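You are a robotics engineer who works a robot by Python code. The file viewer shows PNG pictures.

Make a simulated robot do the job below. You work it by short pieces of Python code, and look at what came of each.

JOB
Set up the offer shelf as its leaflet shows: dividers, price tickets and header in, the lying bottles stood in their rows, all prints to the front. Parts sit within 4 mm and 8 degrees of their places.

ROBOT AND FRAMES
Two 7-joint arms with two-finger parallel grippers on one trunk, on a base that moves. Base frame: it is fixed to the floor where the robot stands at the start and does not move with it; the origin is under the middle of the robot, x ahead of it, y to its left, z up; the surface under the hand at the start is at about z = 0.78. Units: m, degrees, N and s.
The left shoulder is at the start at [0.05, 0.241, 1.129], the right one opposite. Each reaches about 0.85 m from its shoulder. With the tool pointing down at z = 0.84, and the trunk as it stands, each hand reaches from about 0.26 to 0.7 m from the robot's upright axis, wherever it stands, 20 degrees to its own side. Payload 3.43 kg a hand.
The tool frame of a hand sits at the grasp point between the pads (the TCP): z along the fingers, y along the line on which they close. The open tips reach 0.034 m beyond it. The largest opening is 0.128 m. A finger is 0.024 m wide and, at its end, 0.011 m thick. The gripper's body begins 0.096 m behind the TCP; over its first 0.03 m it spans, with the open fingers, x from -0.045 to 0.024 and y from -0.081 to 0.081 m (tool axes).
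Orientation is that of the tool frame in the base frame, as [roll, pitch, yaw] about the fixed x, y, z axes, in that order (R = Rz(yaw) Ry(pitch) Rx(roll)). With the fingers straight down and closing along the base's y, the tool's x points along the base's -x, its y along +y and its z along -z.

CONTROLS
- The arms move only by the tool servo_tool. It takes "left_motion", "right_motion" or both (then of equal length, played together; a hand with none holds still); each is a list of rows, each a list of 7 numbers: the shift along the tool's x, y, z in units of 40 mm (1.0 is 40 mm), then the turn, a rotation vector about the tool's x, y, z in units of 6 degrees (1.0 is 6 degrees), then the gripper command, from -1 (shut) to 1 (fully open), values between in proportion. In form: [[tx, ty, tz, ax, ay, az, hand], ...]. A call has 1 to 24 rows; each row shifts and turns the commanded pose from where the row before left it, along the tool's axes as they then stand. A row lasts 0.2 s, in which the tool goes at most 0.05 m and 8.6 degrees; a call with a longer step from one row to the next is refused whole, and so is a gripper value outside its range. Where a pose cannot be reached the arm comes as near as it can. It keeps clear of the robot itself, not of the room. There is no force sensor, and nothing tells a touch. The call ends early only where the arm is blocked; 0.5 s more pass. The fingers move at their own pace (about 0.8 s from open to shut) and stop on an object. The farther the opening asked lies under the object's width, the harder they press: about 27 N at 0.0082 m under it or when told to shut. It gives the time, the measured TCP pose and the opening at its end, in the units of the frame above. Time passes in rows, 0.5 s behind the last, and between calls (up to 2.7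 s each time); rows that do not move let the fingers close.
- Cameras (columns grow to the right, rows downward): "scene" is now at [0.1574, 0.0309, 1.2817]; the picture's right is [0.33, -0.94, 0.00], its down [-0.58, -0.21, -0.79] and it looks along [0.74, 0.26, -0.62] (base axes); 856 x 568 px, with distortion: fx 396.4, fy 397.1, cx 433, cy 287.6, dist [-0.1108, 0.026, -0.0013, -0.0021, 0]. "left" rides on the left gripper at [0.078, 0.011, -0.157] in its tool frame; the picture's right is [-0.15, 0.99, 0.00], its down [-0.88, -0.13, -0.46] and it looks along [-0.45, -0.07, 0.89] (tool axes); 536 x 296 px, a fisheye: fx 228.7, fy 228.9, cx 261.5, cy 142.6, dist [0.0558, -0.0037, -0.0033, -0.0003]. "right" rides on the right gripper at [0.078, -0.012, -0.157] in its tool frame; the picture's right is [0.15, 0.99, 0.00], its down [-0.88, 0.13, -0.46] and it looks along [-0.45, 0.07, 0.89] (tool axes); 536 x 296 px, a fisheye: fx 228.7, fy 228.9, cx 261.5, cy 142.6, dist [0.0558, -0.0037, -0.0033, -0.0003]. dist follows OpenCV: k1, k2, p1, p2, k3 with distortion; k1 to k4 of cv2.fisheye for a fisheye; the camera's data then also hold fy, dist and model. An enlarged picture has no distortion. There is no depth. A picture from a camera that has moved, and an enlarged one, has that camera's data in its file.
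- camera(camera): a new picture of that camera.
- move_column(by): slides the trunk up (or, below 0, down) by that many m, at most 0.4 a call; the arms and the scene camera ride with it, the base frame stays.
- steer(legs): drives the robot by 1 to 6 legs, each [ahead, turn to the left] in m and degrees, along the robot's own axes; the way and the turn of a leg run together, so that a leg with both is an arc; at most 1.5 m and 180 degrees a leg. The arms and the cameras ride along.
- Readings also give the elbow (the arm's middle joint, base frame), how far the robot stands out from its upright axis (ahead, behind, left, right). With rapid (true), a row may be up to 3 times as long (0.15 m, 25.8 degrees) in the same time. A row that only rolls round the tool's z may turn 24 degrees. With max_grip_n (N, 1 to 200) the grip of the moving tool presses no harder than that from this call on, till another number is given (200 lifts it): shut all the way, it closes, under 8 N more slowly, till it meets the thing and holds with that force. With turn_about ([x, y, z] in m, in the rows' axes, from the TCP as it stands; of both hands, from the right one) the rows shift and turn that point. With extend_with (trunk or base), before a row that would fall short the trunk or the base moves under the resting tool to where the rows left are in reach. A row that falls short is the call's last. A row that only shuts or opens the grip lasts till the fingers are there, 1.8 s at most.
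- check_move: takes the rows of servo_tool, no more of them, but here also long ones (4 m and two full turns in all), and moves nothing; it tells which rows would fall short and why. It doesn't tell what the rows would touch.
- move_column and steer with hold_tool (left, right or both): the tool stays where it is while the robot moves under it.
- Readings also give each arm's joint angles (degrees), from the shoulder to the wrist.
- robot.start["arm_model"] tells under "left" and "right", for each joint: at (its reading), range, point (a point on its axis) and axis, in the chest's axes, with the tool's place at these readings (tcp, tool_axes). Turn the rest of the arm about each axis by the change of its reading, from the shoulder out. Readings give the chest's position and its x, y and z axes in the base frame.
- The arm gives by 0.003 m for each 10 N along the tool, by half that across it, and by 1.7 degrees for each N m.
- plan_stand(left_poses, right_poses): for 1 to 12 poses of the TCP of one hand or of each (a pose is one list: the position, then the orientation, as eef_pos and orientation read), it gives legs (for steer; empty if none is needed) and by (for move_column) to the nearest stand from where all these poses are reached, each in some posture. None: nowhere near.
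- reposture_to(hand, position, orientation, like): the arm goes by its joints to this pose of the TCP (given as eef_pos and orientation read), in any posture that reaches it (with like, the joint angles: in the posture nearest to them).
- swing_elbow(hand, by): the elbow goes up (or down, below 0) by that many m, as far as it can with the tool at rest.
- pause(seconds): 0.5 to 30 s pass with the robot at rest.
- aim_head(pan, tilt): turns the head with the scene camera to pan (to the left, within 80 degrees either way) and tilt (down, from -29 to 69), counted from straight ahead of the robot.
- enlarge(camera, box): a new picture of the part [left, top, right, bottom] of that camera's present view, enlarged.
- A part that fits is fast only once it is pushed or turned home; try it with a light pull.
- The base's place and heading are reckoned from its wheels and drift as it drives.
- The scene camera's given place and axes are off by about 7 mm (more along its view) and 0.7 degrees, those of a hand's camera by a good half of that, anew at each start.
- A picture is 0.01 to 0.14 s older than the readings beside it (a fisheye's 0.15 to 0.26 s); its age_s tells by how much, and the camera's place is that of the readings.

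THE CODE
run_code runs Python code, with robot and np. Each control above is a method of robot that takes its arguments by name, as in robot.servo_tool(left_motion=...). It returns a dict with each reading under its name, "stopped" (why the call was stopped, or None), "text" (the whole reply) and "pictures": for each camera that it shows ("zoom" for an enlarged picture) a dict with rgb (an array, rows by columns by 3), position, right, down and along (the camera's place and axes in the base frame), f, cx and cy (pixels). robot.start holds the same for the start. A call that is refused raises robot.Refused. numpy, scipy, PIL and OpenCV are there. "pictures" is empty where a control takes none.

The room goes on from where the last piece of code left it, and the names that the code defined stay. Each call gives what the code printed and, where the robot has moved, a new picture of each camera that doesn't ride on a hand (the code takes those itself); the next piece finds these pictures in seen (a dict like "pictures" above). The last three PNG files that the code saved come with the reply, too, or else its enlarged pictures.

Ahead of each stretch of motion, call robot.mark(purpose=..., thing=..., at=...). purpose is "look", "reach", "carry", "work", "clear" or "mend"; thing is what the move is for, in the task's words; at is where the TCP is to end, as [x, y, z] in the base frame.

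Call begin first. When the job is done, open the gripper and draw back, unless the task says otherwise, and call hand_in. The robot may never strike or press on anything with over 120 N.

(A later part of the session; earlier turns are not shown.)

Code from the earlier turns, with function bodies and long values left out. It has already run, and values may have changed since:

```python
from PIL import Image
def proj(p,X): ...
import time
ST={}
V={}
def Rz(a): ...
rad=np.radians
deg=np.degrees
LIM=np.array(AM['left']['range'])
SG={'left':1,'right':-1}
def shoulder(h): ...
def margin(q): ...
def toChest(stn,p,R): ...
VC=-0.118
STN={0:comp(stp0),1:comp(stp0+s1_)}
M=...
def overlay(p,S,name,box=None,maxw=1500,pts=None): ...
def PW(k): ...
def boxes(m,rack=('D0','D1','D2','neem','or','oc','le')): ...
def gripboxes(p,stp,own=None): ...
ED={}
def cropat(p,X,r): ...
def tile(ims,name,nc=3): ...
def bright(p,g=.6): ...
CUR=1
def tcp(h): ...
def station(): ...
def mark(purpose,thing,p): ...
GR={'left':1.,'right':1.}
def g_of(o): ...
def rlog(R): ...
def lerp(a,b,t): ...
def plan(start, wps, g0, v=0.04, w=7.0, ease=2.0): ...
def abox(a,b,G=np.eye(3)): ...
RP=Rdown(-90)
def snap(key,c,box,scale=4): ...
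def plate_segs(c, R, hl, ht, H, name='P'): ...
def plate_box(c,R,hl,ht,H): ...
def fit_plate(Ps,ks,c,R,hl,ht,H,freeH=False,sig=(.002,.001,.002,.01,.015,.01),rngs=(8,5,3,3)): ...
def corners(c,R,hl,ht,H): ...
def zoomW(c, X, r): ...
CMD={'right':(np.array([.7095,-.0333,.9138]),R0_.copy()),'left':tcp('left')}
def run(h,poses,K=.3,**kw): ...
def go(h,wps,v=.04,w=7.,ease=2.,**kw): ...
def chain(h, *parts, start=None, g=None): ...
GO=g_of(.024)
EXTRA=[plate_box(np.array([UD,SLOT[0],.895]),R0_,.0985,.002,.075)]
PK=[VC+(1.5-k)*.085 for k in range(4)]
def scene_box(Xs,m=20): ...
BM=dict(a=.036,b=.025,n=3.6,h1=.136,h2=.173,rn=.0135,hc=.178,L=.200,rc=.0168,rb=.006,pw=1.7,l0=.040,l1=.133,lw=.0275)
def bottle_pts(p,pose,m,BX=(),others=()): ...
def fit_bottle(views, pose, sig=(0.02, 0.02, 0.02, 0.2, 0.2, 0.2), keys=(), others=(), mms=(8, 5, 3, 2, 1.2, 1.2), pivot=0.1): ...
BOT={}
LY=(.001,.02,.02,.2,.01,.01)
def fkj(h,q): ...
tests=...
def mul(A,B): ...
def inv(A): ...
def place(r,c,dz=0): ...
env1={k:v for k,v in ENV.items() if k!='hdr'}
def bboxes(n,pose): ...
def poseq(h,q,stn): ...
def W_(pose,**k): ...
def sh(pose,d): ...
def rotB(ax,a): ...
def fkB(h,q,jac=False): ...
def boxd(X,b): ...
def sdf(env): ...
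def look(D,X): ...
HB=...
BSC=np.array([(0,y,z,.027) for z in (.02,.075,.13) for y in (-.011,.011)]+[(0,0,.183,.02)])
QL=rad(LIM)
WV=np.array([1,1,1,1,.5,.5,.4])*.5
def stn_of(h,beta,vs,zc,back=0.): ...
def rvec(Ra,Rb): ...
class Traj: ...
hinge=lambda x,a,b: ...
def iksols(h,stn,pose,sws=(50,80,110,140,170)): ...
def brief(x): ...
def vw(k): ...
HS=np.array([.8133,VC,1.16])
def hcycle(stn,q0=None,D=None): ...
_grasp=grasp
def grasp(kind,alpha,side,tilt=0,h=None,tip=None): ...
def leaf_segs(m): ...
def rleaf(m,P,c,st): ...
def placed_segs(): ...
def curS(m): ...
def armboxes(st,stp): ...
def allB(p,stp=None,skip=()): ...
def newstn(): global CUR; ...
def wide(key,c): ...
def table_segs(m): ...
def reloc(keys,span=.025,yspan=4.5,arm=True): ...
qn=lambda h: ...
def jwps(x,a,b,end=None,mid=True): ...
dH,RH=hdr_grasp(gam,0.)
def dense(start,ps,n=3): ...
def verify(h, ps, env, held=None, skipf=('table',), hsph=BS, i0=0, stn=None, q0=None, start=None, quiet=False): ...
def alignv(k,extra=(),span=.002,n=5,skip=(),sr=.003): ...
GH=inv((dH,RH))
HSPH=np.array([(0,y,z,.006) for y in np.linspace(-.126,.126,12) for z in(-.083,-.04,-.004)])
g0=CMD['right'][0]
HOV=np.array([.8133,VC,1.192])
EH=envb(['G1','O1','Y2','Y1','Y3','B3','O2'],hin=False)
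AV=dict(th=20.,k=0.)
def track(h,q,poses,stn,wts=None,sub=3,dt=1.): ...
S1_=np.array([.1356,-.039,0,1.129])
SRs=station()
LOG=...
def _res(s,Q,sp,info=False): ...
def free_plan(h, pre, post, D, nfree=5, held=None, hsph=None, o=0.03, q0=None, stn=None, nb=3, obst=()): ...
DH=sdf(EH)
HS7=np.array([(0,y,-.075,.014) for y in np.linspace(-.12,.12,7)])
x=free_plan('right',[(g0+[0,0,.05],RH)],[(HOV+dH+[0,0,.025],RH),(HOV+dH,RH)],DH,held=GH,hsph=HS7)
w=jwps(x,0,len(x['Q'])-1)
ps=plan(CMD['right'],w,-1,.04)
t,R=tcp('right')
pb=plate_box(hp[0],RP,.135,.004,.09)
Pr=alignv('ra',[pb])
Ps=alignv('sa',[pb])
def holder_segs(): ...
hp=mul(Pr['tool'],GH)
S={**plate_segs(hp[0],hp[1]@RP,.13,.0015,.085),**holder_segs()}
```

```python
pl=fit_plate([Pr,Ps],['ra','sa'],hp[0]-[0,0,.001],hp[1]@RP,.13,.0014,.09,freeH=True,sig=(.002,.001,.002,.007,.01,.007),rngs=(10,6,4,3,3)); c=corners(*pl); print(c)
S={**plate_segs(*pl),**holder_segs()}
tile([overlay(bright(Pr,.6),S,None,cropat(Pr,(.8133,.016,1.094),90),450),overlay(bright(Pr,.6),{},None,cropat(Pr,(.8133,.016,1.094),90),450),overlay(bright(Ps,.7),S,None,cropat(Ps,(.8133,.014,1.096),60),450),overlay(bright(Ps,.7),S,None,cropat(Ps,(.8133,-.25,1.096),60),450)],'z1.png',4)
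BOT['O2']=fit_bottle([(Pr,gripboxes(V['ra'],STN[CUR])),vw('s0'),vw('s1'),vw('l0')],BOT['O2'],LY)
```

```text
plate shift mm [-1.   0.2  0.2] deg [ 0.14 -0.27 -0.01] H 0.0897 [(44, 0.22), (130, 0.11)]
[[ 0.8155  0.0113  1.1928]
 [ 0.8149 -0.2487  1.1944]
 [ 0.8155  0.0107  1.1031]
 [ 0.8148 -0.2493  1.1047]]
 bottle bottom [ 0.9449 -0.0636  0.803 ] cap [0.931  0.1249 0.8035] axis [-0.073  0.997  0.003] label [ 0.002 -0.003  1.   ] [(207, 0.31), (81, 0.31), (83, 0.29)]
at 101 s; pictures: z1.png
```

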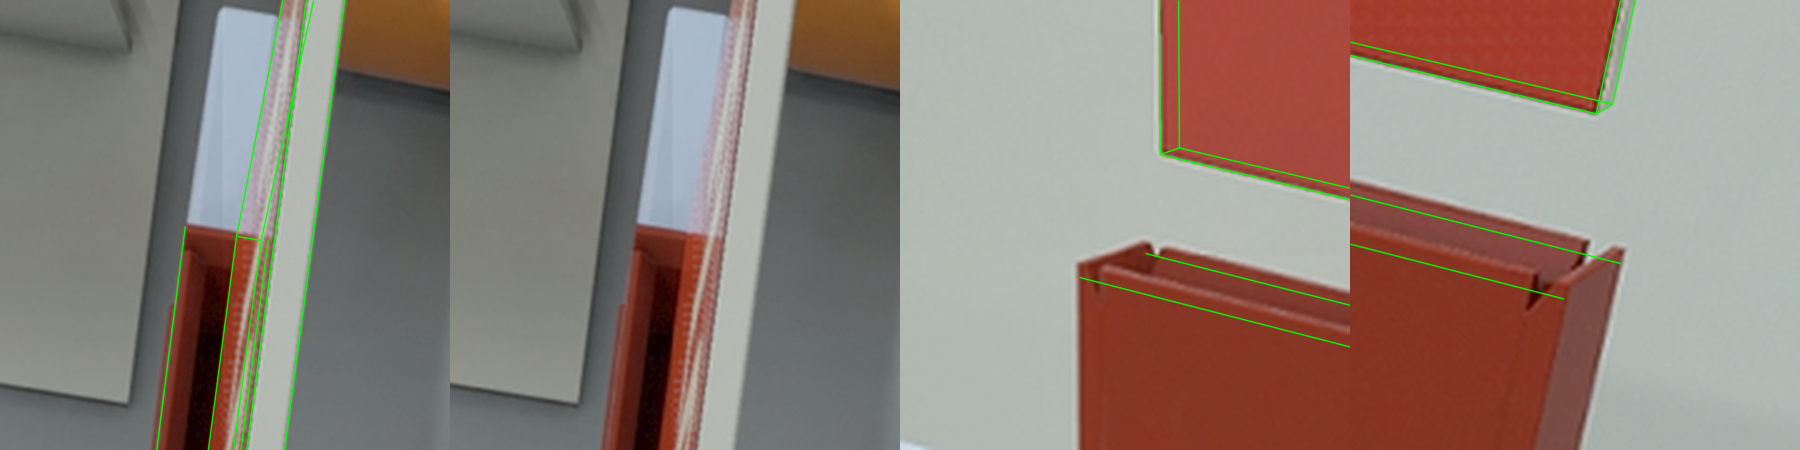

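```python
CMD['right']=Pr['tool']; GHm=mul(inv(Pr['tool']),(pl[0],pl[1]))
T=lambda z:mul((np.array([.8136,VC,z]),RP),inv(GHm))
mark('work','header',T(1.162)[0])
go('right',[W_(T(1.190),b=.001,v=.005,w=1.),W_(T(1.158),v=.009)],ease=1.,K=0)
z=zoomW('scene',(.8133,VC,1.11),62); overlay(PW(z),plate_segs(np.array([.8136,VC,1.162]),RP,.13,.0014,.09),'z1.png',None,856);
```

```text
right t 102.4 p [ 0.811  -0.1227  1.1589] z [ 0.008  0.416 -0.909] x [-0.002  0.909  0.416] open 0.0022 q [139, 73, -115, 52, -85, 92, -20] sw 75 chest z 1.1673 stopped None
   rows 6 err mm [-2.4  0.8  5.1] deg [ 0.21 -0.31 -0.09]
at 102 s; pictures: scene, z1.png
```

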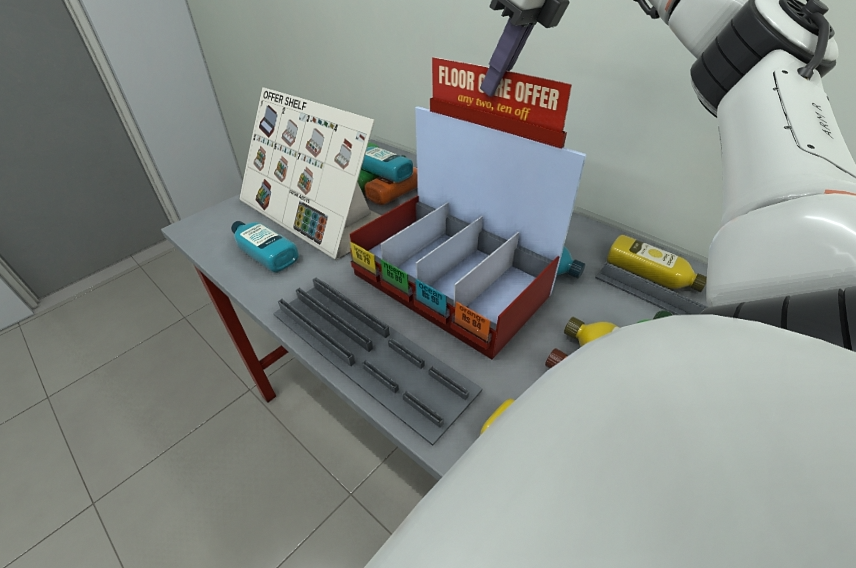

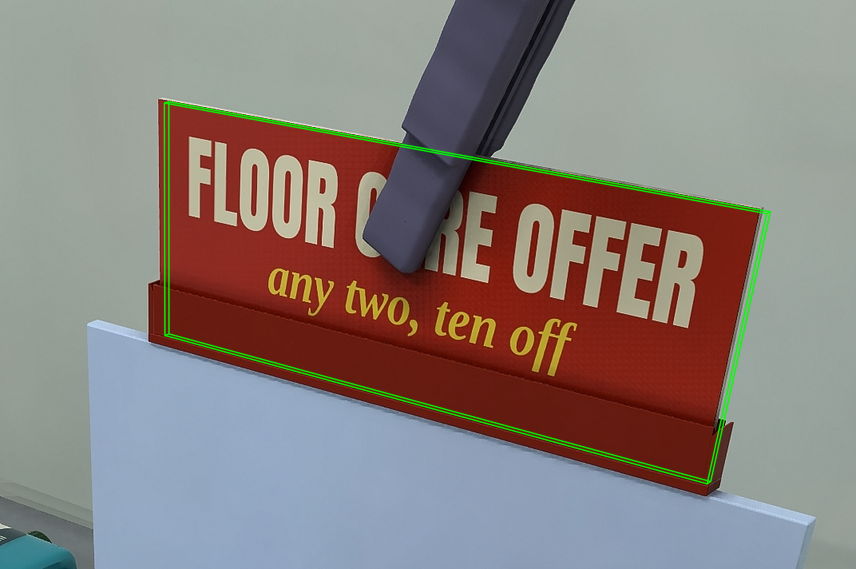

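```python
HG=.124; TIP=.010; HDRIN=abox((.811,-.249,1.07),(.816,.013,1.165)); PLACED={}
env1['hstand']=abox((.92,-.62,.78),(.965,-.338,.81))
def env_now(skip=()):
    e=dict(env1); e['hin']=HDRIN
    for n,q in BOT.items():
        if n not in skip: e.update(bboxes(n,q))
    return e
def cycle(h,name,r,c,D,stn,q0=None,sides=(1,-1),als=(50,80),freest=False,branch=None,nbest=2,iters=30,alim=(28,95),tilt=0,pre=(.02,.05),lift=(0,0,.05),nc=5):
    B=BOT[name]; out=[]; na=4 if q0 is not None else 0; ig=na+2; ie=ig+nc+2; N=ie+5
    for side in sides:
        def spec(par,side=side):
            al=deg(par[0]); Gb=_grasp('body',al,side,tilt,HG,TIP); Gw=mul(B,Gb); P=mul(place(r,c),Gb); pres=[hinge(par[0],rad(alim[0]),rad(alim[1]))*20]; s_=stn
            if freest:
                s_=stn_of(h,deg(par[1])*SG[h]*-1,par[2],par[3],par[4]); pres+=[hinge(par[1],0,1.62)*20,hinge(par[3],1.05,1.228)*100,hinge(par[4],0,.3)*100,par[4]*.5]
            k=lambda T,w=60:(T[0],T[1],w,w/5)
            keys={ig-1:k(sh(Gw,-Gw[1][:,2]*pre[0]+[0,0,pre[1]])),ig:k(Gw,150),ig+1:k(sh(Gw,lift)),ie:k(sh(P,(-.085,0,.105)),20),ie+1:k(sh(P,(-.04,0,.092))),ie+2:k(sh(P,(0,0,.07))),ie+3:k(P,150),ie+4:k(sh(P,(-.04,0,.06)))}
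            return dict(stn=s_,keys=keys,held=inv(Gb),pres=np.array(pres),Gb=Gb)
        seg=np.arange(N-1); T=Traj(h,N,spec,D,(seg<ig-1)|((seg>ig)&(seg<ie)),(seg>ig)&(seg<=ie),.09,q0,[(b,0,ig-1) for b in bboxes(name,B).values()]); ini=[]
        for al in als:
            par=[rad(al)]+([rad(abs(stn[2])),stn[1]+(Rz(rad(stn[2]))@shoulder(h))[1],stn[3],0.] if freest else []); sp=spec(par)
            for qa in iksols(h,stn,sp['keys'][ig][:2]):
                if branch is not None and qa[5]*branch<0: continue
                for qb in iksols(h,stn,sp['keys'][ie+2][:2]):
                    sc_=(np.abs(qa-qb)*WV).sum()+3*max(0,10-margin(qa))+3*max(0,10-margin(qb))+(0 if q0 is None else (np.abs(qa-q0)*WV).sum()); ini.append((sc_,par,qa,qb))
        ini.sort(key=lambda x:x[0]); used=[]
        for sc_,par,qa,qb in ini:
            if any(np.abs(qa-a).max()<50 and np.abs(qb-b).max()<50 for a,b in used): continue
            used.append((qa,qb)); Q=np.array([(qa if q0 is None else q0+(qa-q0)*min(1,i/(ig-1))) if i<=ig+1 else qa+(qb-qa)*min(1,(i-ig-1)/(ie-ig-1)) for i in range(N)])
            x=T.solve(Q,par,iters); x.update(side=side,ig=ig,ie=ie,h=h,name=name,rc=(r,c),tilt=tilt); out.append(x)
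            if len(used)>=nbest: break
    out.sort(key=lambda x:x['cost']); return out
p0,Rn=CMD['right']; retreat=[dict(p=p0+[0,0,.065],R=Rn,v=.03,b=.015)]
qr=track('right',qn('right'),plan(CMD['right'],retreat,GO),station())[-1][0]; print(qr.round())
save=dict(BOT); t0=time.time(); q=qr; PL={}
for name,r_,c_,kw in (('G1',0,1,{}),('B3',0,2,dict(als=(35,),pre=(.05,.02),lift=(0,-.015,.05))),('O1',0,3,{}),('Y2',0,0,{}),('Y3',1,0,{}),('Y3',1,0,dict(tilt=8))):
    o=cycle('right',name,r_,c_,sdf(env_now((name,))),station(),q,**kw)
    for x in o[:3]: brief(x)
    PL[name]=o
    if name!='Y3': q=o[0]['Q'][-1]; BOT[name]=place(r_,c_)
    print(round(time.time()-t0))
BOT.update(save)
```

```text
[ 141.   63. -115.   37.  -83.   98.  -26.]
   G1 4.43 side -1 al 58 [] {'clr': (0.019, 12, 26), 'slf': 0.143, 'lim': 10, 'q4': 46, 'key': 0.24, 'nul': 17} [96, 127, -108, 85, -68, 97, 51] [103, 51, -128, 75, -127, 93, 122]
   G1 4.57 side -1 al 57 [] {'clr': (0.018, 12, 26), 'slf': 0.145, 'lim': 10, 'q4': 44, 'key': 0.27, 'nul': 19} [95, 126, -108, 83, -66, 97, 50] [103, 52, -127, 75, -126, 93, 121]
   G1 5.06 side 1 al 61 [] {'clr': (0.019, 12, 26), 'slf': 0.154, 'lim': 10, 'q4': 46, 'key': 0.31, 'nul': 22} [98, 128, -107, 88, -71, 97, -127] [102, 50, -129, 75, -128, 94, -57]
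4
   B3 5.45 side -1 al 37 [] {'clr': (0.012, 4, 20), 'slf': 0.224, 'lim': 10, 'q4': 51, 'key': 0.28, 'nul': 6} [152, 130, -128, 61, -81, 60, 110] [120, 73, -131, 94, -117, 92, 113]
   B3 5.53 side 1 al 36 [] {'clr': (0.012, 13, 26), 'slf': 0.179, 'lim': 11, 'q4': 53, 'key': 0.26, 'nul': 11} [155, 132, -126, 60, -83, 62, -71] [121, 74, -130, 93, -116, 92, -68]
   B3 6.31 side -1 al 36 [] {'clr': (0.012, 4, 20), 'slf': 0.139, 'lim': 10, 'q4': 51, 'key': 0.19, 'nul': 7} [152, 130, -128, 61, -78, 60, 109] [122, 73, -132, 94, -116, 92, 112]
9
   O1 3.81 side -1 al 61 [] {'clr': (0.014, 13, 26), 'slf': 0.106, 'lim': 12, 'q4': 81, 'key': 0.19, 'nul': 15} [68, 101, -97, 113, -90, 89, 16] [-40, 125, 2, 117, -123, 90, 149]
   O1 6.14 side 1 al 57 [] {'clr': (0.014, 13, 26), 'slf': 0.106, 'lim': 9, 'q4': 72, 'key': 0.23, 'nul': 16} [68, 97, -98, 110, -89, 92, -163] [-34, 122, 0, 117, -122, 88, -35]
   O1 22.26 side -1 al 43 [] {'clr': (0.003, 13, 26), 'slf': 0.096, 'lim': 1, 'q4': 97, 'key': 0.89, 'nul': 19} [99, 84, -134, 97, -81, 99, 15] [130, 90, -137, 115, -131, 104, 115]
12
   Y2 6.71 side 1 al 79 [] {'clr': (0.013, 12, 27), 'slf': 0.097, 'lim': 10, 'q4': 30, 'key': 0.18, 'nul': 8} [-13, 126, -56, 108, -49, 34, 159] [60, 21, -30, 30, -42, -88, 94]
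   Y2 70.57 side -1 al 88 [] {'clr': (-0.029, 7, 21), 'slf': 0.075, 'lim': 7, 'q4': 21, 'key': 0.98, 'nul': 19} [-55, 45, 61, 112, -114, 98, -15] [75, 21, -122, 21, -147, 88, 116]
   Y2 73.77 side -1 al 51 [] {'clr': (-0.018, 5, 19), 'slf': 0.097, 'lim': -8, 'q4': 50, 'key': 1.93, 'nul': 20} [-21, 100, -20, 94, -82, 87, 3] [-74, 145, 32, 50, -98, 73, 110]
16
   Y3 9.59 side 1 al 73 [] {'clr': (0.021, 13, 27), 'slf': 0.214, 'lim': 10, 'q4': 18, 'key': 1.16, 'nul': 5} [147, 107, -125, 18, 83, -78, 97] [88, 24, -129, 41, 52, -93, 119]
   Y3 9.74 side 1 al 73 [] {'clr': (0.02, 12, 27), 'slf': 0.214, 'lim': 11, 'q4': 18, 'key': 1.16, 'nul': 5} [146, 107, -126, 18, 85, -77, 97] [88, 24, -129, 41, 51, -93, 119]
   Y3 10.07 side -1 al 73 [] {'clr': (0.021, 13, 27), 'slf': 0.215, 'lim': 10, 'q4': 18, 'key': 1.16, 'nul': 3} [145, 106, -127, 18, -93, 77, 97] [88, 24, -128, 41, -129, 93, 119]
20
   Y3 6.32 side -1 al 56 [] {'clr': (0.02, 13, 27), 'slf': 0.214, 'lim': 17, 'q4': 22, 'key': 0.13, 'nul': 2} [134, 115, -117, 22, -74, 71, 83] [99, 38, -127, 60, -121, 86, 114]
   Y3 6.82 side -1 al 56 [] {'clr': (0.014, 4, 20), 'slf': 0.215, 'lim': 17, 'q4': 23, 'key': 0.11, 'nul': 5} [127, 114, -129, 23, -55, 68, 81] [99, 38, -127, 60, -121, 85, 114]
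   Y3 10.38 side 1 al 56 [] {'clr': (0.0, 11, 27), 'slf': 0.214, 'lim': 16, 'q4': 22, 'key': 0.44, 'nul': 13} [150, 117, -94, 22, 69, -78, 83] [99, 38, -126, 60, 58, -86, 114]
24
at 102 s; pictures: none, as the robot has not moved
```

```python
def stages(x,retreat=(),start=None,op=.095,v=.042):
    h=x['h']; ig,ie=x['ig'],x['ie']; K=x['sp']['keys']; start=start or CMD[h]
    a=plan(start,[dict(w,g=GR_rel) for w in retreat]+[dict(w,g=g_of(op)) for w in jwps(x,0,ig-1)],GR_rel,v,7.5)
    g=plan(K[ig-1][:2],[W_(K[ig][:2],v=.022)],g_of(op),ease=1.5)
    w=jwps(x,ig,ie+1); w[0]['v']=.025; w[-1]['v']=.025; b=plan(K[ig][:2],w,g_of(.072),v*.9,7.)
    d=plan(K[ie+1][:2],[W_(K[ie+2][:2],b=.02,v=.02),W_(K[ie+3][:2],v=.018)],g_of(.072),ease=1.5)
    return a,g,b,d
def verify_all(x,st,q0=None,start=None):
    h=x['h']; q=qn(h) if q0 is None else q0; cur=start or CMD[h]; n=x['name']; held=inv(x['sp']['Gb'])
    for ps,env,hd,i0 in zip(st,(env_now(),env_now((n,)),env_now((n,)),env_now((n,))),(None,None,held,held),(4,0,4,0)):
        verify(h,ps,env,hd,i0=i0,q0=q,start=cur); q=track(h,q,ps+[ps[-1]]*2,station())[-1][0]; cur=ps[-1][:2]
GR_rel=GO; X=PL['G1'][0]; SG_=stages(X,retreat); verify_all(X,SG_); print(X['Q'].round().astype(int))
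```

```text
check 30 rows {'f:G1': (0.029, 28), 'f:back': (0.035, 17), 'f:hin': (0.037, 11), 'f:G1c': (0.038, 27), 'f:holder': (0.039, 13), 'hin': (0.052, 9)} {'err': 0.0, 'lim': 16.664, 'q4': 39.073, 'slf': 0.277} end q [76, 126, -93, 84, -56, 98, 49]
 check 5 rows {'f:Y2': (0.011, 4), 'f:Y2c': (0.035, 4), 'f:O1': (0.036, 4), 'f:O1c': (0.058, 4), 'back': (0.1, 4), 'Y2': (0.122, 4)} {'err': 0.0, 'lim': 13.71, 'q4': 84.317, 'slf': 0.281} end q [81, 124, -106, 85, -58, 88, 46]
 check 27 rows {'h:div0': (0.019, 22), 'h:div1': (0.021, 26), 'h:sideR': (0.032, 9), 'h:div2': (0.037, 12), 'h:O1': (0.037, 4), 'h:tick': (0.039, 9)} {'err': 0.0, 'lim': 5.253, 'q4': 81.03, 'slf': 0.279} end q [108, 52, -117, 81, -129, 107, 115]
 check 8 rows {'h:div0': (0.004, 3), 'h:div1': (0.004, 3), 'h:back': (0.016, 4), 'h:holder': (0.026, 3), 'f:back': (0.029, 3), 'h:hin': (0.029, 3)} {'err': 0.0, 'lim': 5.721, 'q4': 75.4, 'slf': 0.284} end q [100, 52, -124, 75, -129, 95, 120]
[[ 141   63 -115   37  -83   98  -26]
 [ 136   90 -103   46  -53   80  -41]
 [ 139  117  -91   70  -53   84  -34]
 [ 126  127  -85   76  -60   90  -17]
 [ 108  128  -88   83  -66   95   20]
 [  91  127  -95   85  -65  105   54]
 [  96  127 -108   85  -68   97   51]
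 [  94  128  -98   87  -67  104   54]
 [ 104  127 -101   98  -67   92   51]
 [ 110  128  -95  114  -72   82   55]
 [ 116  125 -103  123  -82   63   60]
 [ 115   99 -109  112  -96   58   85]
 [ 120   67 -110   94 -102   92  105]
 [ 115   49 -123   85 -121  105  118]
 [ 113   50 -126   81 -124  104  117]
 [ 111   53 -127   78 -126   98  115]
 [ 103   51 -128   75 -127   93  122]
 [ 110   50 -126   81 -124  102  120]]
at 102 s; pictures: none, as the robot has not moved
```

```python
KW=dict(B3=dict(als=(35,),pre=(.05,.02),lift=(0,-.015,.05)),Y3=dict(tilt=8))
def seqtest(h,stn,q,order):
    save=dict(BOT); line=[]
    for name,r_,c_ in order:
        o=cycle(h,name,r_,c_,sdf(env_now((name,))),stn,q,**KW.get(name,{})); x=o[0]; q=x['Q'][-1]; BOT[name]=place(r_,c_)
        line.append('%s %.1f s%d a%d lim%d nul%d q1 %d q6max %d'%(name,x['cost'],x['side'],deg(x['par'][0]),x['info']['lim'],x['info']['nul'],q[0],np.abs(x['Q'][:,5]).max()))
    BOT.update(save); print(np.round(stn,2),' | '.join(line))
s0_=station()
for dz in (0,.055):
    s_=s0_+[0,0,0,dz]
    seqtest('right',s_,qr,(('G1',0,1),('B3',0,2),('Y2',0,0),('O1',0,3),('Y3',1,0)))
    seqtest('right',s_,qr,(('B3',0,2),('G1',0,1),('Y2',0,0),('O1',0,3),('Y3',1,0)))
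```

```text
[ 0.17 -0.62 92.78  1.17] G1 4.4 s-1 a58 lim10 nul17 q1 109 q6max 104 | B3 5.5 s-1 a37 lim10 nul6 q1 126 q6max 105 | Y2 4.6 s-1 a80 lim10 nul9 q1 88 q6max 104 | O1 3.6 s-1 a59 lim15 nul11 q1 -28 q6max 99 | Y3 4.5 s-1 a57 lim16 nul4 q1 105 q6max 98
[ 0.17 -0.62 92.78  1.17] B3 3.9 s1 a35 lim10 nul6 q1 127 q6max 104 | G1 5.0 s-1 a58 lim10 nul21 q1 109 q6max 104 | Y2 4.7 s-1 a79 lim10 nul9 q1 89 q6max 104 | O1 3.7 s-1 a59 lim14 nul13 q1 -29 q6max 101 | Y3 4.5 s-1 a57 lim16 nul4 q1 105 q6max 98
[ 0.17 -0.62 92.78  1.22] G1 2.9 s1 a54 lim12 nul6 q1 103 q6max 102 | B3 5.6 s1 a42 lim10 nul11 q1 114 q6max 104 | Y2 4.0 s-1 a68 lim13 nul7 q1 84 q6max 102 | O1 3.1 s-1 a57 lim14 nul10 q1 -38 q6max 97 | Y3 52.3 s1 a46 lim-8 nul12 q1 -61 q6max 96
[ 0.17 -0.62 92.78  1.22] B3 3.7 s1 a37 lim11 nul3 q1 116 q6max 102 | G1 2.4 s1 a56 lim11 nul8 q1 102 q6max 103 | Y2 4.0 s-1 a68 lim13 nul4 q1 84 q6max 101 | O1 3.1 s-1 a57 lim14 nul11 q1 -38 q6max 96 | Y3 52.3 s1 a47 lim-8 nul12 q1 -61 q6max 97
at 102 s; pictures: none, as the robot has not moved
```

```python
def approach(x,op=.095,v=.046,w=8.,end=None,pre=()):
    h=x['h']; ps=plan(CMD[h],list(pre)+[dict(w_,g=g_of(op)) for w_ in jwps(x,0,x['ig']-1,end)],GR[h],v,w); return ps
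mark('clear','header',retreat[0]['p'])
run('right',chain('right',GO,retreat+[dict(ease=1.5)]))
X=cycle('right','G1',0,1,sdf(env_now(('G1',))),station(),qn('right'))[0]; brief(X)
ps=approach(X); s=verify('right',ps,env_now()); assert s>.02
mark('reach','green bottle',X['sp']['keys'][X['ig']][0]); run('right',ps)
def hand_box(h,Xs,m=15):
    base=dict(robot.camera(camera=h)['pictures'][h],cam=h,st=dict(ST),stn=CUR); p=PW(base); Xs=np.array(Xs); uv=proj(p,Xs)
    return [max(60,uv[:,0].min()-m),max(0,uv[:,1].min()-m),min(470,uv[:,0].max()+m),min(225,uv[:,1].max()+m)]
def bcorners(B): return [B[0]+B[1]@[x,y,z] for x in(-.026,.026) for y in(-.036,.036) for z in(0,.2)]
def look_pick(x,others=()):
    h=x['h']; n=x['name']; snap('ha',h,hand_box(h,bcorners(BOT[n])),3); p=PW('ha'); gb=gripboxes(V['ha'],STN[CUR])+boxes(M,())+EXTRA
    B=fit_bottle([(p,gb)],BOT[n],(.0015,.005,.005,.02,.02,.005),others=[BOT[o] for o in others],mms=(6,4,2,1.2)); print('  seen minus known mm',((B[0]+B[1][:,2]*HG-BOT[n][0]-BOT[n][1][:,2]*HG)*1e3).round(1),'yaw',deg(rlog(B[1]@BOT[n][1].T)).round(2))
    overlay(bright(p,.7),{},'z1.png',None,520,pts=bottle_pts(p,B,BM,gb)[1]); return B
Bs=look_pick(X)
```

```text
right t 104.3 p [ 0.8157 -0.1192  1.2134] z [-0.001  0.41  -0.912] x [0.002 0.912 0.41 ] open 0.0241 q [139, 63, -113, 36, -84, 98, -26] sw 74 chest z 1.1676 stopped None
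   rows 5 err mm [ 2.3  4.3 -5.4] deg [-0.19  0.23 -0.05]
   G1 3.96 side -1 al 54 [] {'clr': (0.02, 13, 26), 'slf': 0.174, 'lim': 10, 'q4': 39, 'key': 0.17, 'nul': 9} [90, 123, -109, 80, -60, 96, 46] [105, 53, -128, 76, -123, 91, 120]
 check 26 rows {'f:G1': (0.029, 24), 'f:back': (0.035, 16), 'f:hin': (0.035, 10), 'f:G1c': (0.039, 23), 'f:holder': (0.041, 11), 'hin': (0.062, 6)} {'err': 0.0, 'lim': 15.369, 'q4': 38.439, 'slf': 0.278} end q [73, 124, -95, 79, -51, 99, 45]
right t 110.3 p [ 0.7564 -0.4905  0.94  ] z [-0.584  0.004 -0.812] x [ 0.812 -0.008 -0.584] open 0.0955 q [80, 124, -96, 79, -55, 101, 47] sw 105 chest z 1.173 stopped None
   rows 26 err mm [-1.1  1.9  1. ] deg [-0.1  -0.25 -0.09]
 bottle bottom [ 0.6094 -0.4905  0.8528] cap [ 0.7984 -0.4928  0.8549] axis [ 1.    -0.012  0.012] label [-0.012  0.002  1.   ] [(206, 0.48)]
  seen minus known mm [1.7 0.2 0.8] yaw [-0.15 -0.5  -0.24]
at 110 s; pictures: scene, z1.png
```

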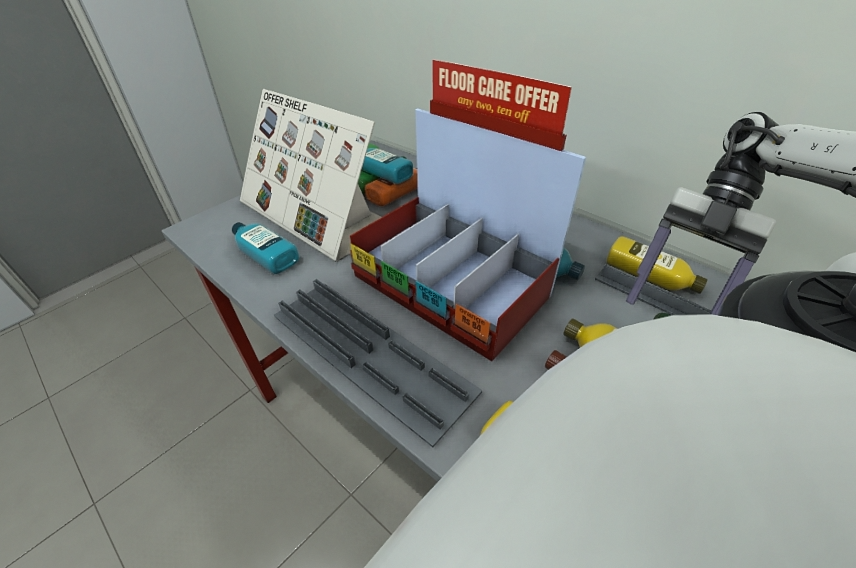

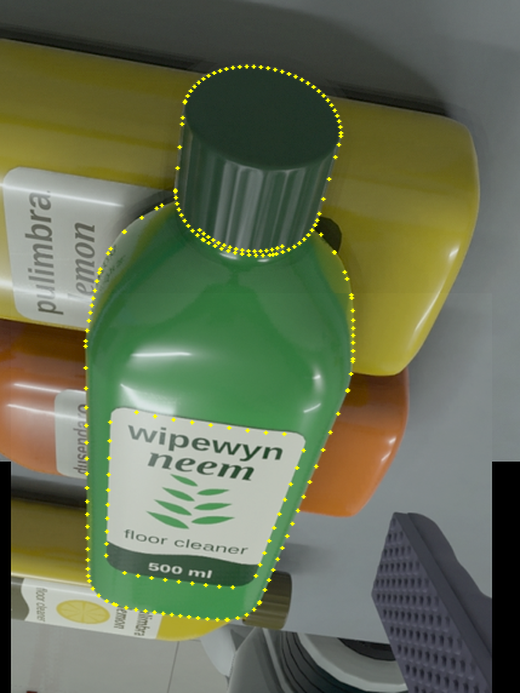

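```python
def grab(x,Bs,off=0.,lift=(0,0,.05),op=None):
    h=x['h']; CMD[h]=tcp(h); Gb=x['sp']['Gb']; Gw=mul(Bs,sh(Gb,(0,off,0))); x['Gw']=Gw
    return chain(h,[W_(Gw,v=.022,**({} if op is None else dict(g=g_of(op)))),dict(ease=1.5)],-1)
def inhand(x,key='ha',P=None,guess=None,others=(),draw=True,extra=()):
    h=x['h']; p=PW(key) if P is None else P; B0=mul(p['tool'],guess or x.get('held') or inv(x['sp']['Gb'])); gb=gripboxes(V[key],STN[CUR])
    B=fit_bottle([(p,gb)]+list(extra),B0,(.004,.002,.004,.02,.08,.04),mms=(8,5,3,2,1.2,1.2),pivot=HG,others=others); x['held']=mul(inv(p['tool']),B); d=mul(x['sp']['Gb'],x['held'])
    print('  in hand: grip point shift mm',((d[0]+d[1][:,2]*HG-[0,0,HG])*1e3).round(1),'turn deg',deg(rlog(d[1])).round(2))
    if draw: overlay(bright(p,.7),{},'z1.png',None,480,pts=bottle_pts(p,B,BM,gb)[1])
    return B
run('right',grab(X,Bs))
mark('carry','green bottle',mul(place(0,1),X['sp']['Gb'])[0])
go('right',[W_(sh(CMD['right'],(0,0,.05)),v=.025)],ease=1.5)
snap('ha','right',hand_box('right',bcorners(mul(tcp('right'),inv(X['sp']['Gb'])))),3); B=inhand(X)
```

```text
right t 112.9 p [ 0.7478 -0.493   0.8719] z [-0.586  0.004 -0.81 ] x [ 0.81  -0.006 -0.586] open 0.0702 q [82, 121, -109, 78, -54, 91, 42] sw 114 chest z 1.173 stopped None
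   rows 6 err mm [ 0.5 -0.9 -1.8] deg [0.13 0.45 0.29]
right t 114.2 p [ 0.7503 -0.4932  0.9221] z [-0.578  0.004 -0.816] x [ 0.816 -0.01  -0.578] open 0.0701 q [78, 124, -98, 82, -54, 97, 47] sw 109 chest z 1.1696 stopped None
   rows 4 err mm [ 2.9 -0.8 -1.1] deg [-0.08 -0.28  0.02]
 bottle bottom [ 0.6114 -0.4907  0.9013] cap [ 0.8003 -0.4941  0.9056] axis [ 1.    -0.018  0.023] label [-0.023 -0.006  1.   ] [(155, 0.34)]
  in hand: grip point shift mm [ 1.6 -0.2 -1.1] turn deg [-0.47  0.48  0.52]
at 114 s; pictures: scene, z1.png
```

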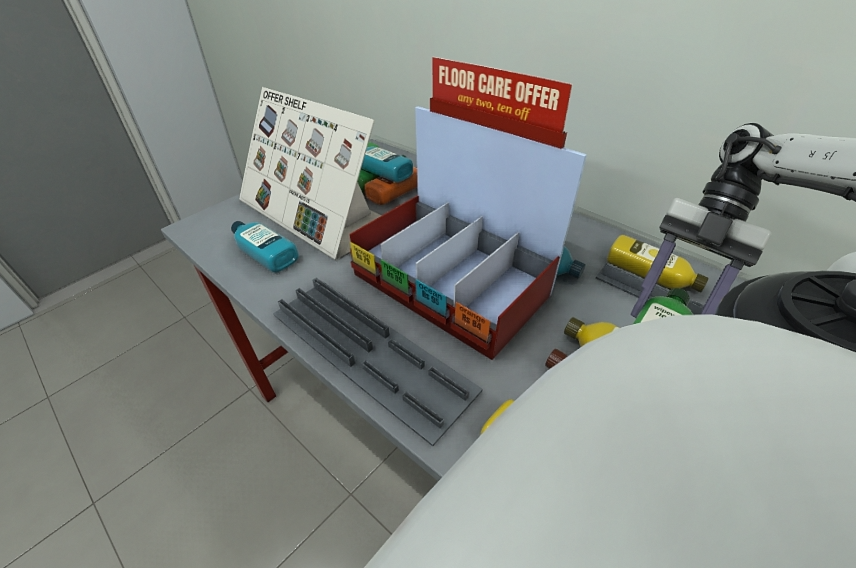

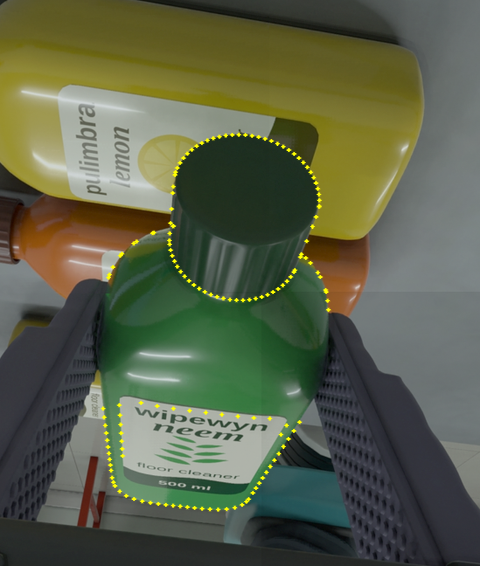

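```python
PREP=(-.04,0,.092)
def carry_plan(x,pre=(),held=None,nfree=5,v=.042,w=7.5,start=None,q0=None,entry=(-.085,0,.105)):
    h=x['h']; held=held or x.get('held') or inv(x['sp']['Gb']); P=mul(place(*x['rc']),inv(held)); E=env_now((x['name'],)); start=start or CMD[h]
    y=free_plan(h,list(pre),[sh(P,entry),sh(P,PREP),sh(P,(0,0,.07)),P],sdf(E),nfree,held,o=.072,q0=q0)
    wp=jwps(y,0,y['b']+1); wp[-1]['v']=.025
    for k in range(len(pre)): wp[k]['v']=.025
    ps=plan(start,wp,-1,v,w); gv=[(p,R,g_of(.072)) for p,R,g in ps]; s=verify(h,gv,E,held,i0=3*len(pre) and 3,q0=q0,start=start); x['carry']=y; return ps,s
def look_place(x,scene=True):
    h=x['h']; r,c=x['rc']; Bg=mul(tcp(h),x.get('held') or inv(x['sp']['Gb'])); hb=list(bboxes('h',Bg).values()); nm=x['name']
    snap('ha',h,[110,0,420,225],3); Pr=alignv('ha',hb,skip=(nm,),span=.003,n=7); ex=[]
    if scene:
        snap('sa','scene',scene_box([(u,v,z) for u in(.6,.81) for v in(PK[c]-.1,PK[c]+.1) for z in(.78,1.1)],5),3); oth=[b for n,q in BOT.items() if n!=nm for b in bboxes(n,q).values()]
        Ps=alignv('sa',hb+oth+armboxes(V['sa']['st'],STN[CUR])); ex=[(Ps,gripboxes(V['sa'],STN[CUR])+boxes(M,())+EXTRA+oth+armboxes(V['sa']['st'],STN[CUR]))]
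    B=inhand(x,'ha',Pr,draw=False,extra=ex); x['tool']=Pr['tool']; x['B']=B; P=place(r,c)
    print('  bottom minus place mm',((B[0]-P[0])*1e3).round(1),'turn',deg(rlog(B[1]@P[1].T)).round(2))
    ims=[overlay(bright(Pr,.7),curS(M) if False else {k:curS(M)[k] for k in ED['ha']},None,None,640,pts=bottle_pts(Pr,B,BM,gripboxes(V['ha'],STN[CUR]))[1])]
    if scene: ims.append(overlay(bright(Ps,.8),{},None,None,400,pts=bottle_pts(Ps,B,BM,ex[0][1])[1]))
    Image.fromarray(np.hstack([np.pad(i,((0,max(j.shape[0] for j in ims)-i.shape[0]),(0,0),(0,0))) for i in ims])).save('z1.png')
ps,s=carry_plan(X); assert s>.012
run('right',ps); look_place(X)
```

```text
plan 2.02 {'clr': (0.02, 5, 26), 'slf': 0.122, 'lim': 10, 'q4': 74, 'key': 0.09, 'nul': 7} [106, 52, -131, 74, -121, 90, 119]
 check 27 rows {'h:div0': (0.018, 21), 'h:div1': (0.02, 21), 'h:sideR': (0.035, 7), 'h:tick': (0.035, 8), 'h:O1': (0.037, 3), 'h:Y2': (0.04, 3)} {'err': 0.0, 'lim': 11.968, 'q4': 79.469, 'slf': 0.213} end q [117, 50, -129, 79, -117, 101, 116]
right t 121.0 p [ 0.7077 -0.0745  1.0498] z [ 0.795 -0.012 -0.606] x [0.606 0.004 0.795] open 0.0701 q [116, 50, -127, 79, -118, 101, 115] sw 113 chest z 1.1698 stopped None
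   rows 27 err mm [-1.7  0.9 -1.1] deg [-0.13  0.7   0.11]
   ha shift mm [ 1.  -0.8  0.1] deg [-0.06  0.16 -0.09] n 122 med 0.12
   sa shift mm [ 0.6 -0.2  0.6] deg [-0.05  0.02 -0.05] n 179 med 0.12
 bottle bottom [ 0.7247 -0.0761  0.9089] cap [ 0.7284 -0.0752  1.0979] axis [0.02  0.004 1.   ] label [-1.    0.01  0.02] [(147, 0.4), (81, 0.38)]
  in hand: grip point shift mm [ 0.6 -0.1 -2.4] turn deg [-0.4   0.22 -0.1 ]
  bottom minus place mm [-42.3  -0.6  89.4] turn [-0.26  1.13 -0.6 ]
at 121 s; pictures: scene, z1.png
```

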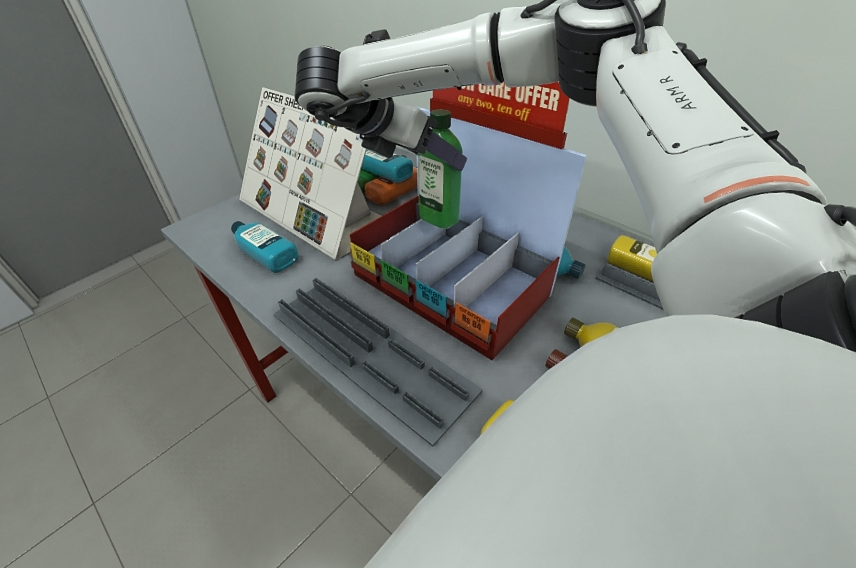

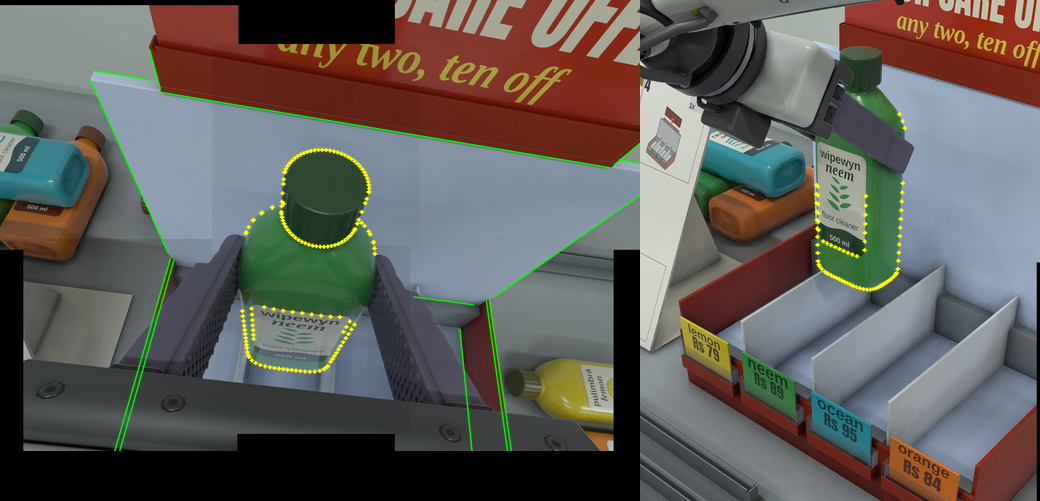

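```python
_plan=plan
def plan(start,wps,g0,v=.04,w=7.,ease=2.):
    ps=_plan(start,wps,g0,v,w,ease)
    if len(ps)>24:
        for vv,ww,e in ((.049,8.45,2.),(.049,8.45,1.3)):
            p2=_plan(start,wps,g0,vv,ww,e)
            if len(p2)<=24: return p2
    return ps
def lower(x,bias=(0,0,0),over=.0015):
    h=x['h']; CMD[h]=x['tool']; P=mul(sh(place(*x['rc']),bias),inv(x['held'])); x['P']=P
    go(h,[W_(sh(P,(-.001,0,.072)),b=.018,v=.02,w=1.5),W_(sh(P,(0,0,.012)),b=.004,v=.02),W_(sh(P,(0,0,-over)),v=.008)],ease=1.5,K=0)
lower(X); look_place(X)
```

```text
right t 123.8 p [ 0.7501 -0.0761  0.9604] z [ 0.809  0.    -0.588] x [0.588 0.004 0.809] open 0.0701 q [104, 53, -126, 76, -125, 92, 119] sw 115 chest z 1.1727 stopped None
   rows 9 err mm [ 1.9 -0.5  1.8] deg [ 0.22 -0.33  0.06]
   ha shift mm [-1.  -0.3 -1. ] deg [-0.1   0.08 -0.13] n 87 med 0.16
   sa shift mm [ 0.4 -0.3  0.6] deg [-0.05  0.   -0.04] n 144 med 0.14
 bottle bottom [ 0.7687 -0.0763  0.8202] cap [ 0.766  -0.0763  1.0092] axis [-0.014 -0.     1.   ] label [-1.    -0.006 -0.014] [(151, 0.42), (24, 0.94)]
  in hand: grip point shift mm [ 1.6 -0.2 -1.1] turn deg [-0.29  0.79  0.33]
  bottom minus place mm [ 1.7 -0.8  0.7] turn [ 0.02 -0.82  0.36]
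at 124 s; pictures: scene, z1.png
```

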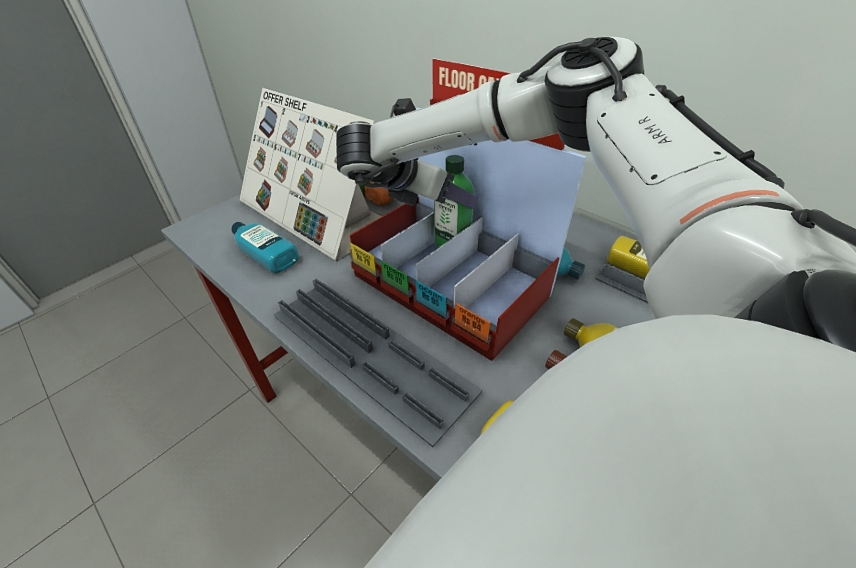

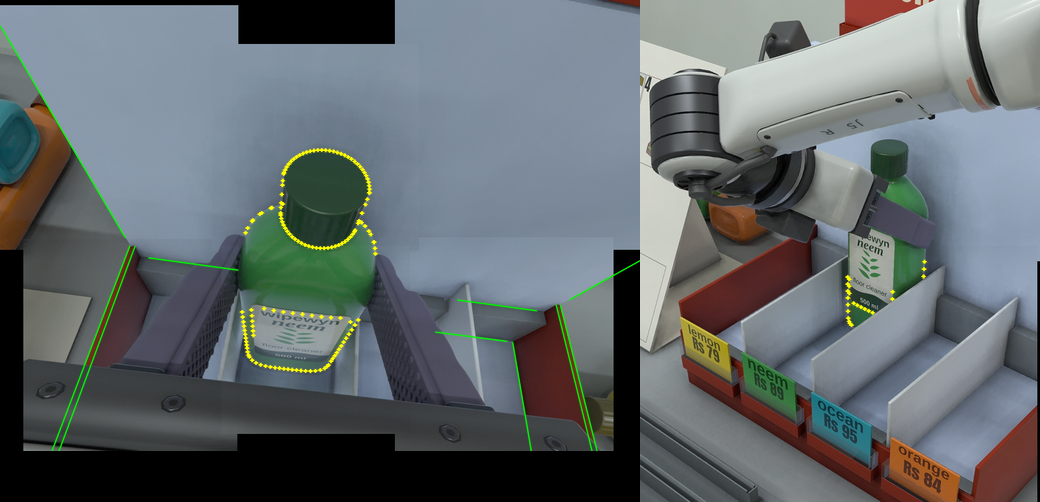

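```python
COL=dict(Y='yellow',G='green',B='blue',O='orange')
def release(x,op=.0755,up=.04,back=.045,shift=(0,0,0)):
    h=x['h']; P=sh(CMD[h],shift); end=sh(P,(-back,0,up+.025)); mark('clear',COL[x['name'][0]]+' bottle',end[0])
    run(h,chain(h,g_of(op),[W_(sh(P,(-.004,0,up)),v=.022,b=.015),W_(end,v=.03),dict(ease=1.5)]),K=.7)
    BOT[x['name']]=place(*x['rc']); PLACED[x['name']]=x['rc']
def check_stand(x,names=None,scene=True,free=False):
    h=x['h']; snap('ha',h,[110,0,420,225],3); Pr=alignv('ha',span=.003,n=7); vs=[(Pr,gripboxes(V['ha'],STN[CUR])+boxes(M,())+EXTRA)]
    if scene:
        snap('sa','scene',scene_box([(u,v,z) for u in(.6,.81) for v in(.055,-.29) for z in(.78,1.1)],5),3); ab=armboxes(V['sa']['st'],STN[CUR])
        Ps=alignv('sa',[b for q in BOT.values() for b in bboxes('n',q).values()]+ab); vs.append((Ps,gripboxes(V['sa'],STN[CUR])+boxes(M,())+EXTRA+ab))
    for n in names or [x['name']]:
        oth=[BOT[m] for m in PLACED if m!=n]; P=place(*PLACED[n])
        for sub in ([vs]+([vs[:1]] if free else [])):
            B=fit_bottle(sub,BOT[n],(.005,.005,.0005,.001,.001,.05),others=oth,mms=(5,3,2,1.2,1.2),pivot=0.); print('  ',n,'off mm',((B[0]-P[0])*1e3).round(1),'yaw %.1f'%deg(rlog(B[1]@P[1].T))[2])
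            if sub is vs: BOT[n]=B
    ims=[overlay(bright(p,.75),{},None,None,sz,pts=np.vstack([bottle_pts(p,BOT[n],BM,bx,[BOT[m] for m in PLACED if m!=n])[1] for n in names or [x['name']]])) for (p,bx),sz in zip(vs,(600,480))]
    Image.fromarray(np.hstack([np.pad(i,((0,max(j.shape[0] for j in ims)-i.shape[0]),(0,0),(0,0))) for i in ims])).save('z1.png'); return vs
release(X); vs=check_stand(X,free=True)
B=fit_bottle(vs[:1],BOT['G1'],(.004,.002,.004,.02,.08,.04),pivot=HG); print('free single view',(B[0]-BOT['G1'][0])*1e3,deg(rlog(B[1]@BOT['G1'][1].T)))
```

```text
right t 126.6 p [ 0.7022 -0.0754  1.0253] z [ 0.809 -0.001 -0.588] x [0.588 0.003 0.809] open 0.0753 q [110, 51, -123, 81, -122, 102, 118] sw 111 chest z 1.1715 stopped None
   rows 6 err mm [-1.   0.2  1.7] deg [ 0.22 -0.33 -0.04]
   ha shift mm [ 0.  -1.4 -0.9] deg [-0.1   0.08 -0.07] n 127 med 0.06
   sa shift mm [ 0.7 -0.3  0.3] deg [-0.03  0.01 -0.03] n 234 med 0.1
 bottle bottom [ 0.7695 -0.0756  0.8191] cap [ 0.7694 -0.0755  1.0081] axis [-0.001  0.     1.   ] label [-1.     0.002 -0.001] [(197, 0.29), (58, 0.12)]
   G1 off mm [ 2.5 -0.1 -0.4] yaw -0.1
 bottle bottom [ 0.7696 -0.0756  0.819 ] cap [ 0.7695 -0.0756  1.008 ] axis [-0.001  0.     1.   ] label [-1.     0.001 -0.001] [(196, 0.28)]
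   G1 off mm [ 2.6 -0.1 -0.5] yaw -0.0
 bottle bottom [ 0.7696 -0.0756  0.8189] cap [ 0.7696 -0.0756  1.0079] axis [-0.  0.  1.] label [-1.     0.001 -0.   ] [(196, 0.28)]
free single view [ 0.1004 -0.0016 -0.1975] [0.0074 0.0341 0.0819]
at 127 s; pictures: scene, z1.png
```

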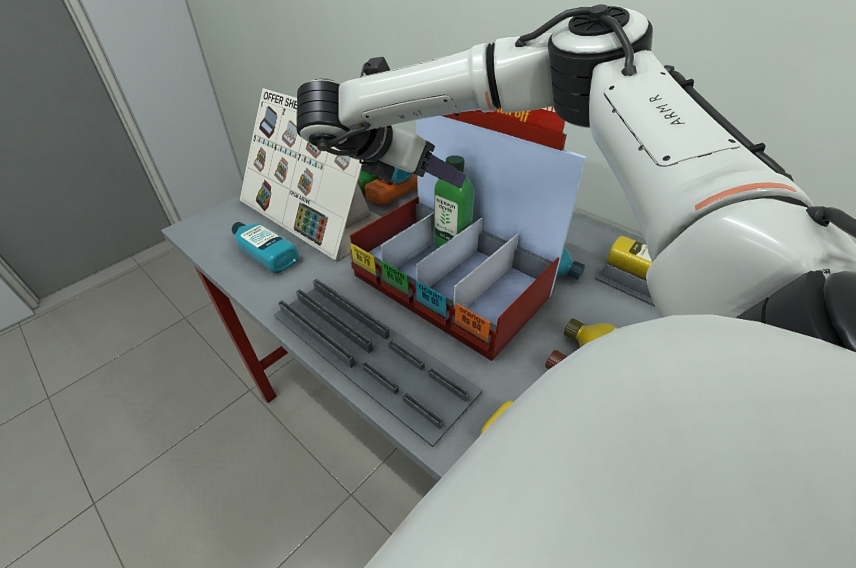

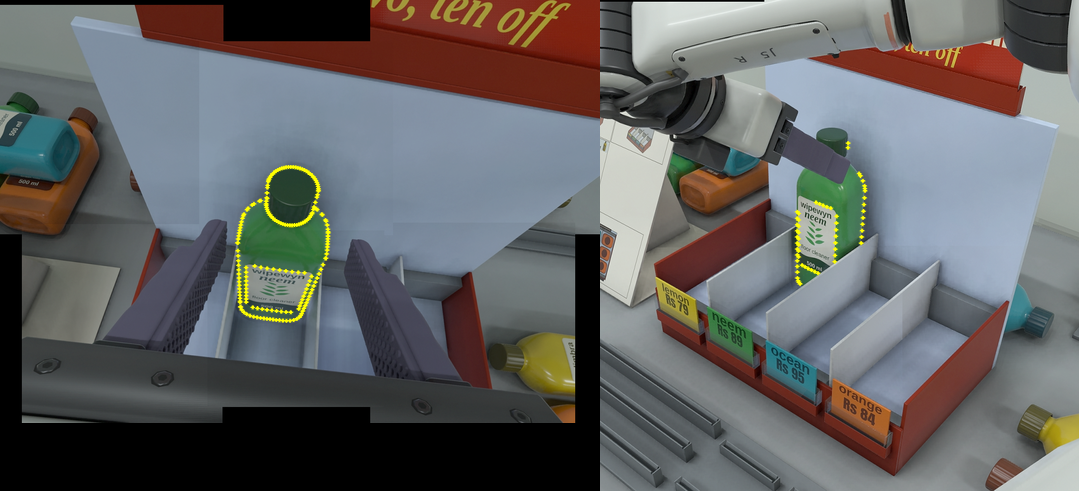

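```python
o=cycle('right','B3',0,2,sdf(env_now(('B3',))),station(),qn('right'),**KW['B3'])
for x in o[:3]: brief(x)
GR_rel=GR['right']; X=o[0]; verify_all(X,stages(X)); print(X['Q'].round().astype(int))
print(np.array([poseq('right',q,station())[0] for q in X['Q']]).round(3))
```

```text
B3 4.7 side 1 al 37 [] {'clr': (0.012, 4, 23), 'slf': 0.224, 'lim': 10, 'q4': 61, 'key': 0.18, 'nul': 11} [157, 132, -125, 61, -86, 64, -70] [120, 73, -131, 94, -117, 92, -67]
   B3 5.49 side -1 al 38 [] {'clr': (0.012, 4, 20), 'slf': 0.201, 'lim': 10, 'q4': 55, 'key': 0.25, 'nul': 9} [154, 131, -127, 61, -84, 62, 111] [120, 73, -131, 95, -118, 92, 114]
   B3 7.68 side 1 al 38 [] {'clr': (0.012, 4, 23), 'slf': 0.102, 'lim': 10, 'q4': 61, 'key': 0.27, 'nul': 13} [158, 133, -125, 61, -89, 65, -69] [120, 73, -131, 95, -118, 92, -66]
 check 21 rows {'f:back': (0.016, 20), 'f:B3': (0.021, 20), 'f:sideR': (0.024, 20), 'f:hin': (0.026, 12), 'f:B3c': (0.036, 20), 'f:holder': (0.038, 14)} {'err': 0.0, 'lim': 13.254, 'q4': 69.029, 'slf': 0.26} end q [144, 133, -116, 69, -82, 67, -65]
 check 5 rows {'f:back': (0.009, 4), 'f:sideR': (0.016, 4), 'Y3': (0.022, 4), 'f:Y3': (0.037, 4), 'hstand': (0.038, 4), 'back': (0.039, 4)} {'err': 0.0, 'lim': 14.024, 'q4': 60.512, 'slf': 0.258} end q [150, 129, -130, 61, -77, 58, -71]
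 check 24 rows {'h:G1': (0.014, 22), 'h:div1': (0.021, 23), 'h:div2': (0.021, 23), 'h:hin': (0.027, 12), 'f:G1c': (0.029, 23), 'h:G1c': (0.034, 23)} {'err': 0.0, 'lim': 7.866, 'q4': 61.053, 'slf': 0.267} end q [128, 70, -125, 98, -112, 106, -69]
 check 8 rows {'f:G1': (-0.002, 7), 'h:div1': (0.004, 3), 'h:div2': (0.004, 3), 'h:G1': (0.012, 1), 'f:G1c': (0.014, 7), 'h:back': (0.016, 4)} {'err': 0.0, 'lim': 8.763, 'q4': 94.249, 'slf': 0.302} end q [115, 74, -124, 94, -119, 93, -67]
[[ 110   51 -123   81 -122  102  118]
 [ 139   75 -110   94 -122   91   73]
 [ 146  102 -102   94 -116   68   29]
 [ 148  117  -97   83  -97   66  -16]
 [ 148  125 -105   73  -88   68  -46]
 [ 148  133 -114   68  -86   70  -65]
 [ 157  132 -125   61  -86   64  -70]
 [ 150  132 -118   68  -86   67  -63]
 [ 149  119 -111   66  -88   70  -71]
 [ 150  108 -105   66  -92   71  -77]
 [ 151   97 -102   70  -97   70  -75]
 [ 149   88 -105   80 -101   75  -68]
 [ 142   78 -113   91 -106   93  -65]
 [ 131   67 -125  101 -107  105  -63]
 [ 130   70 -127   98 -111  105  -68]
 [ 128   73 -129   94 -115  100  -73]
 [ 120   73 -131   94 -117   92  -67]
 [ 126   71 -128   99 -113  102  -66]]
[[ 0.702 -0.076  1.024]
 [ 0.735 -0.085  1.236]
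 [ 0.849 -0.144  1.242]
 [ 0.917 -0.222  1.166]
 [ 0.927 -0.256  1.013]
 [ 0.896 -0.3    0.872]
 [ 0.891 -0.261  0.821]
 [ 0.892 -0.275  0.871]
 [ 0.932 -0.242  0.992]
 [ 0.94  -0.202  1.121]
 [ 0.904 -0.154  1.243]
 [ 0.809 -0.109  1.273]
 [ 0.723 -0.112  1.181]
 [ 0.673 -0.152  1.064]
 [ 0.713 -0.16   1.054]
 [ 0.753 -0.16   1.032]
 [ 0.752 -0.16   0.963]
 [ 0.713 -0.16   1.022]]
at 127 s; pictures: none, as the robot has not moved
```

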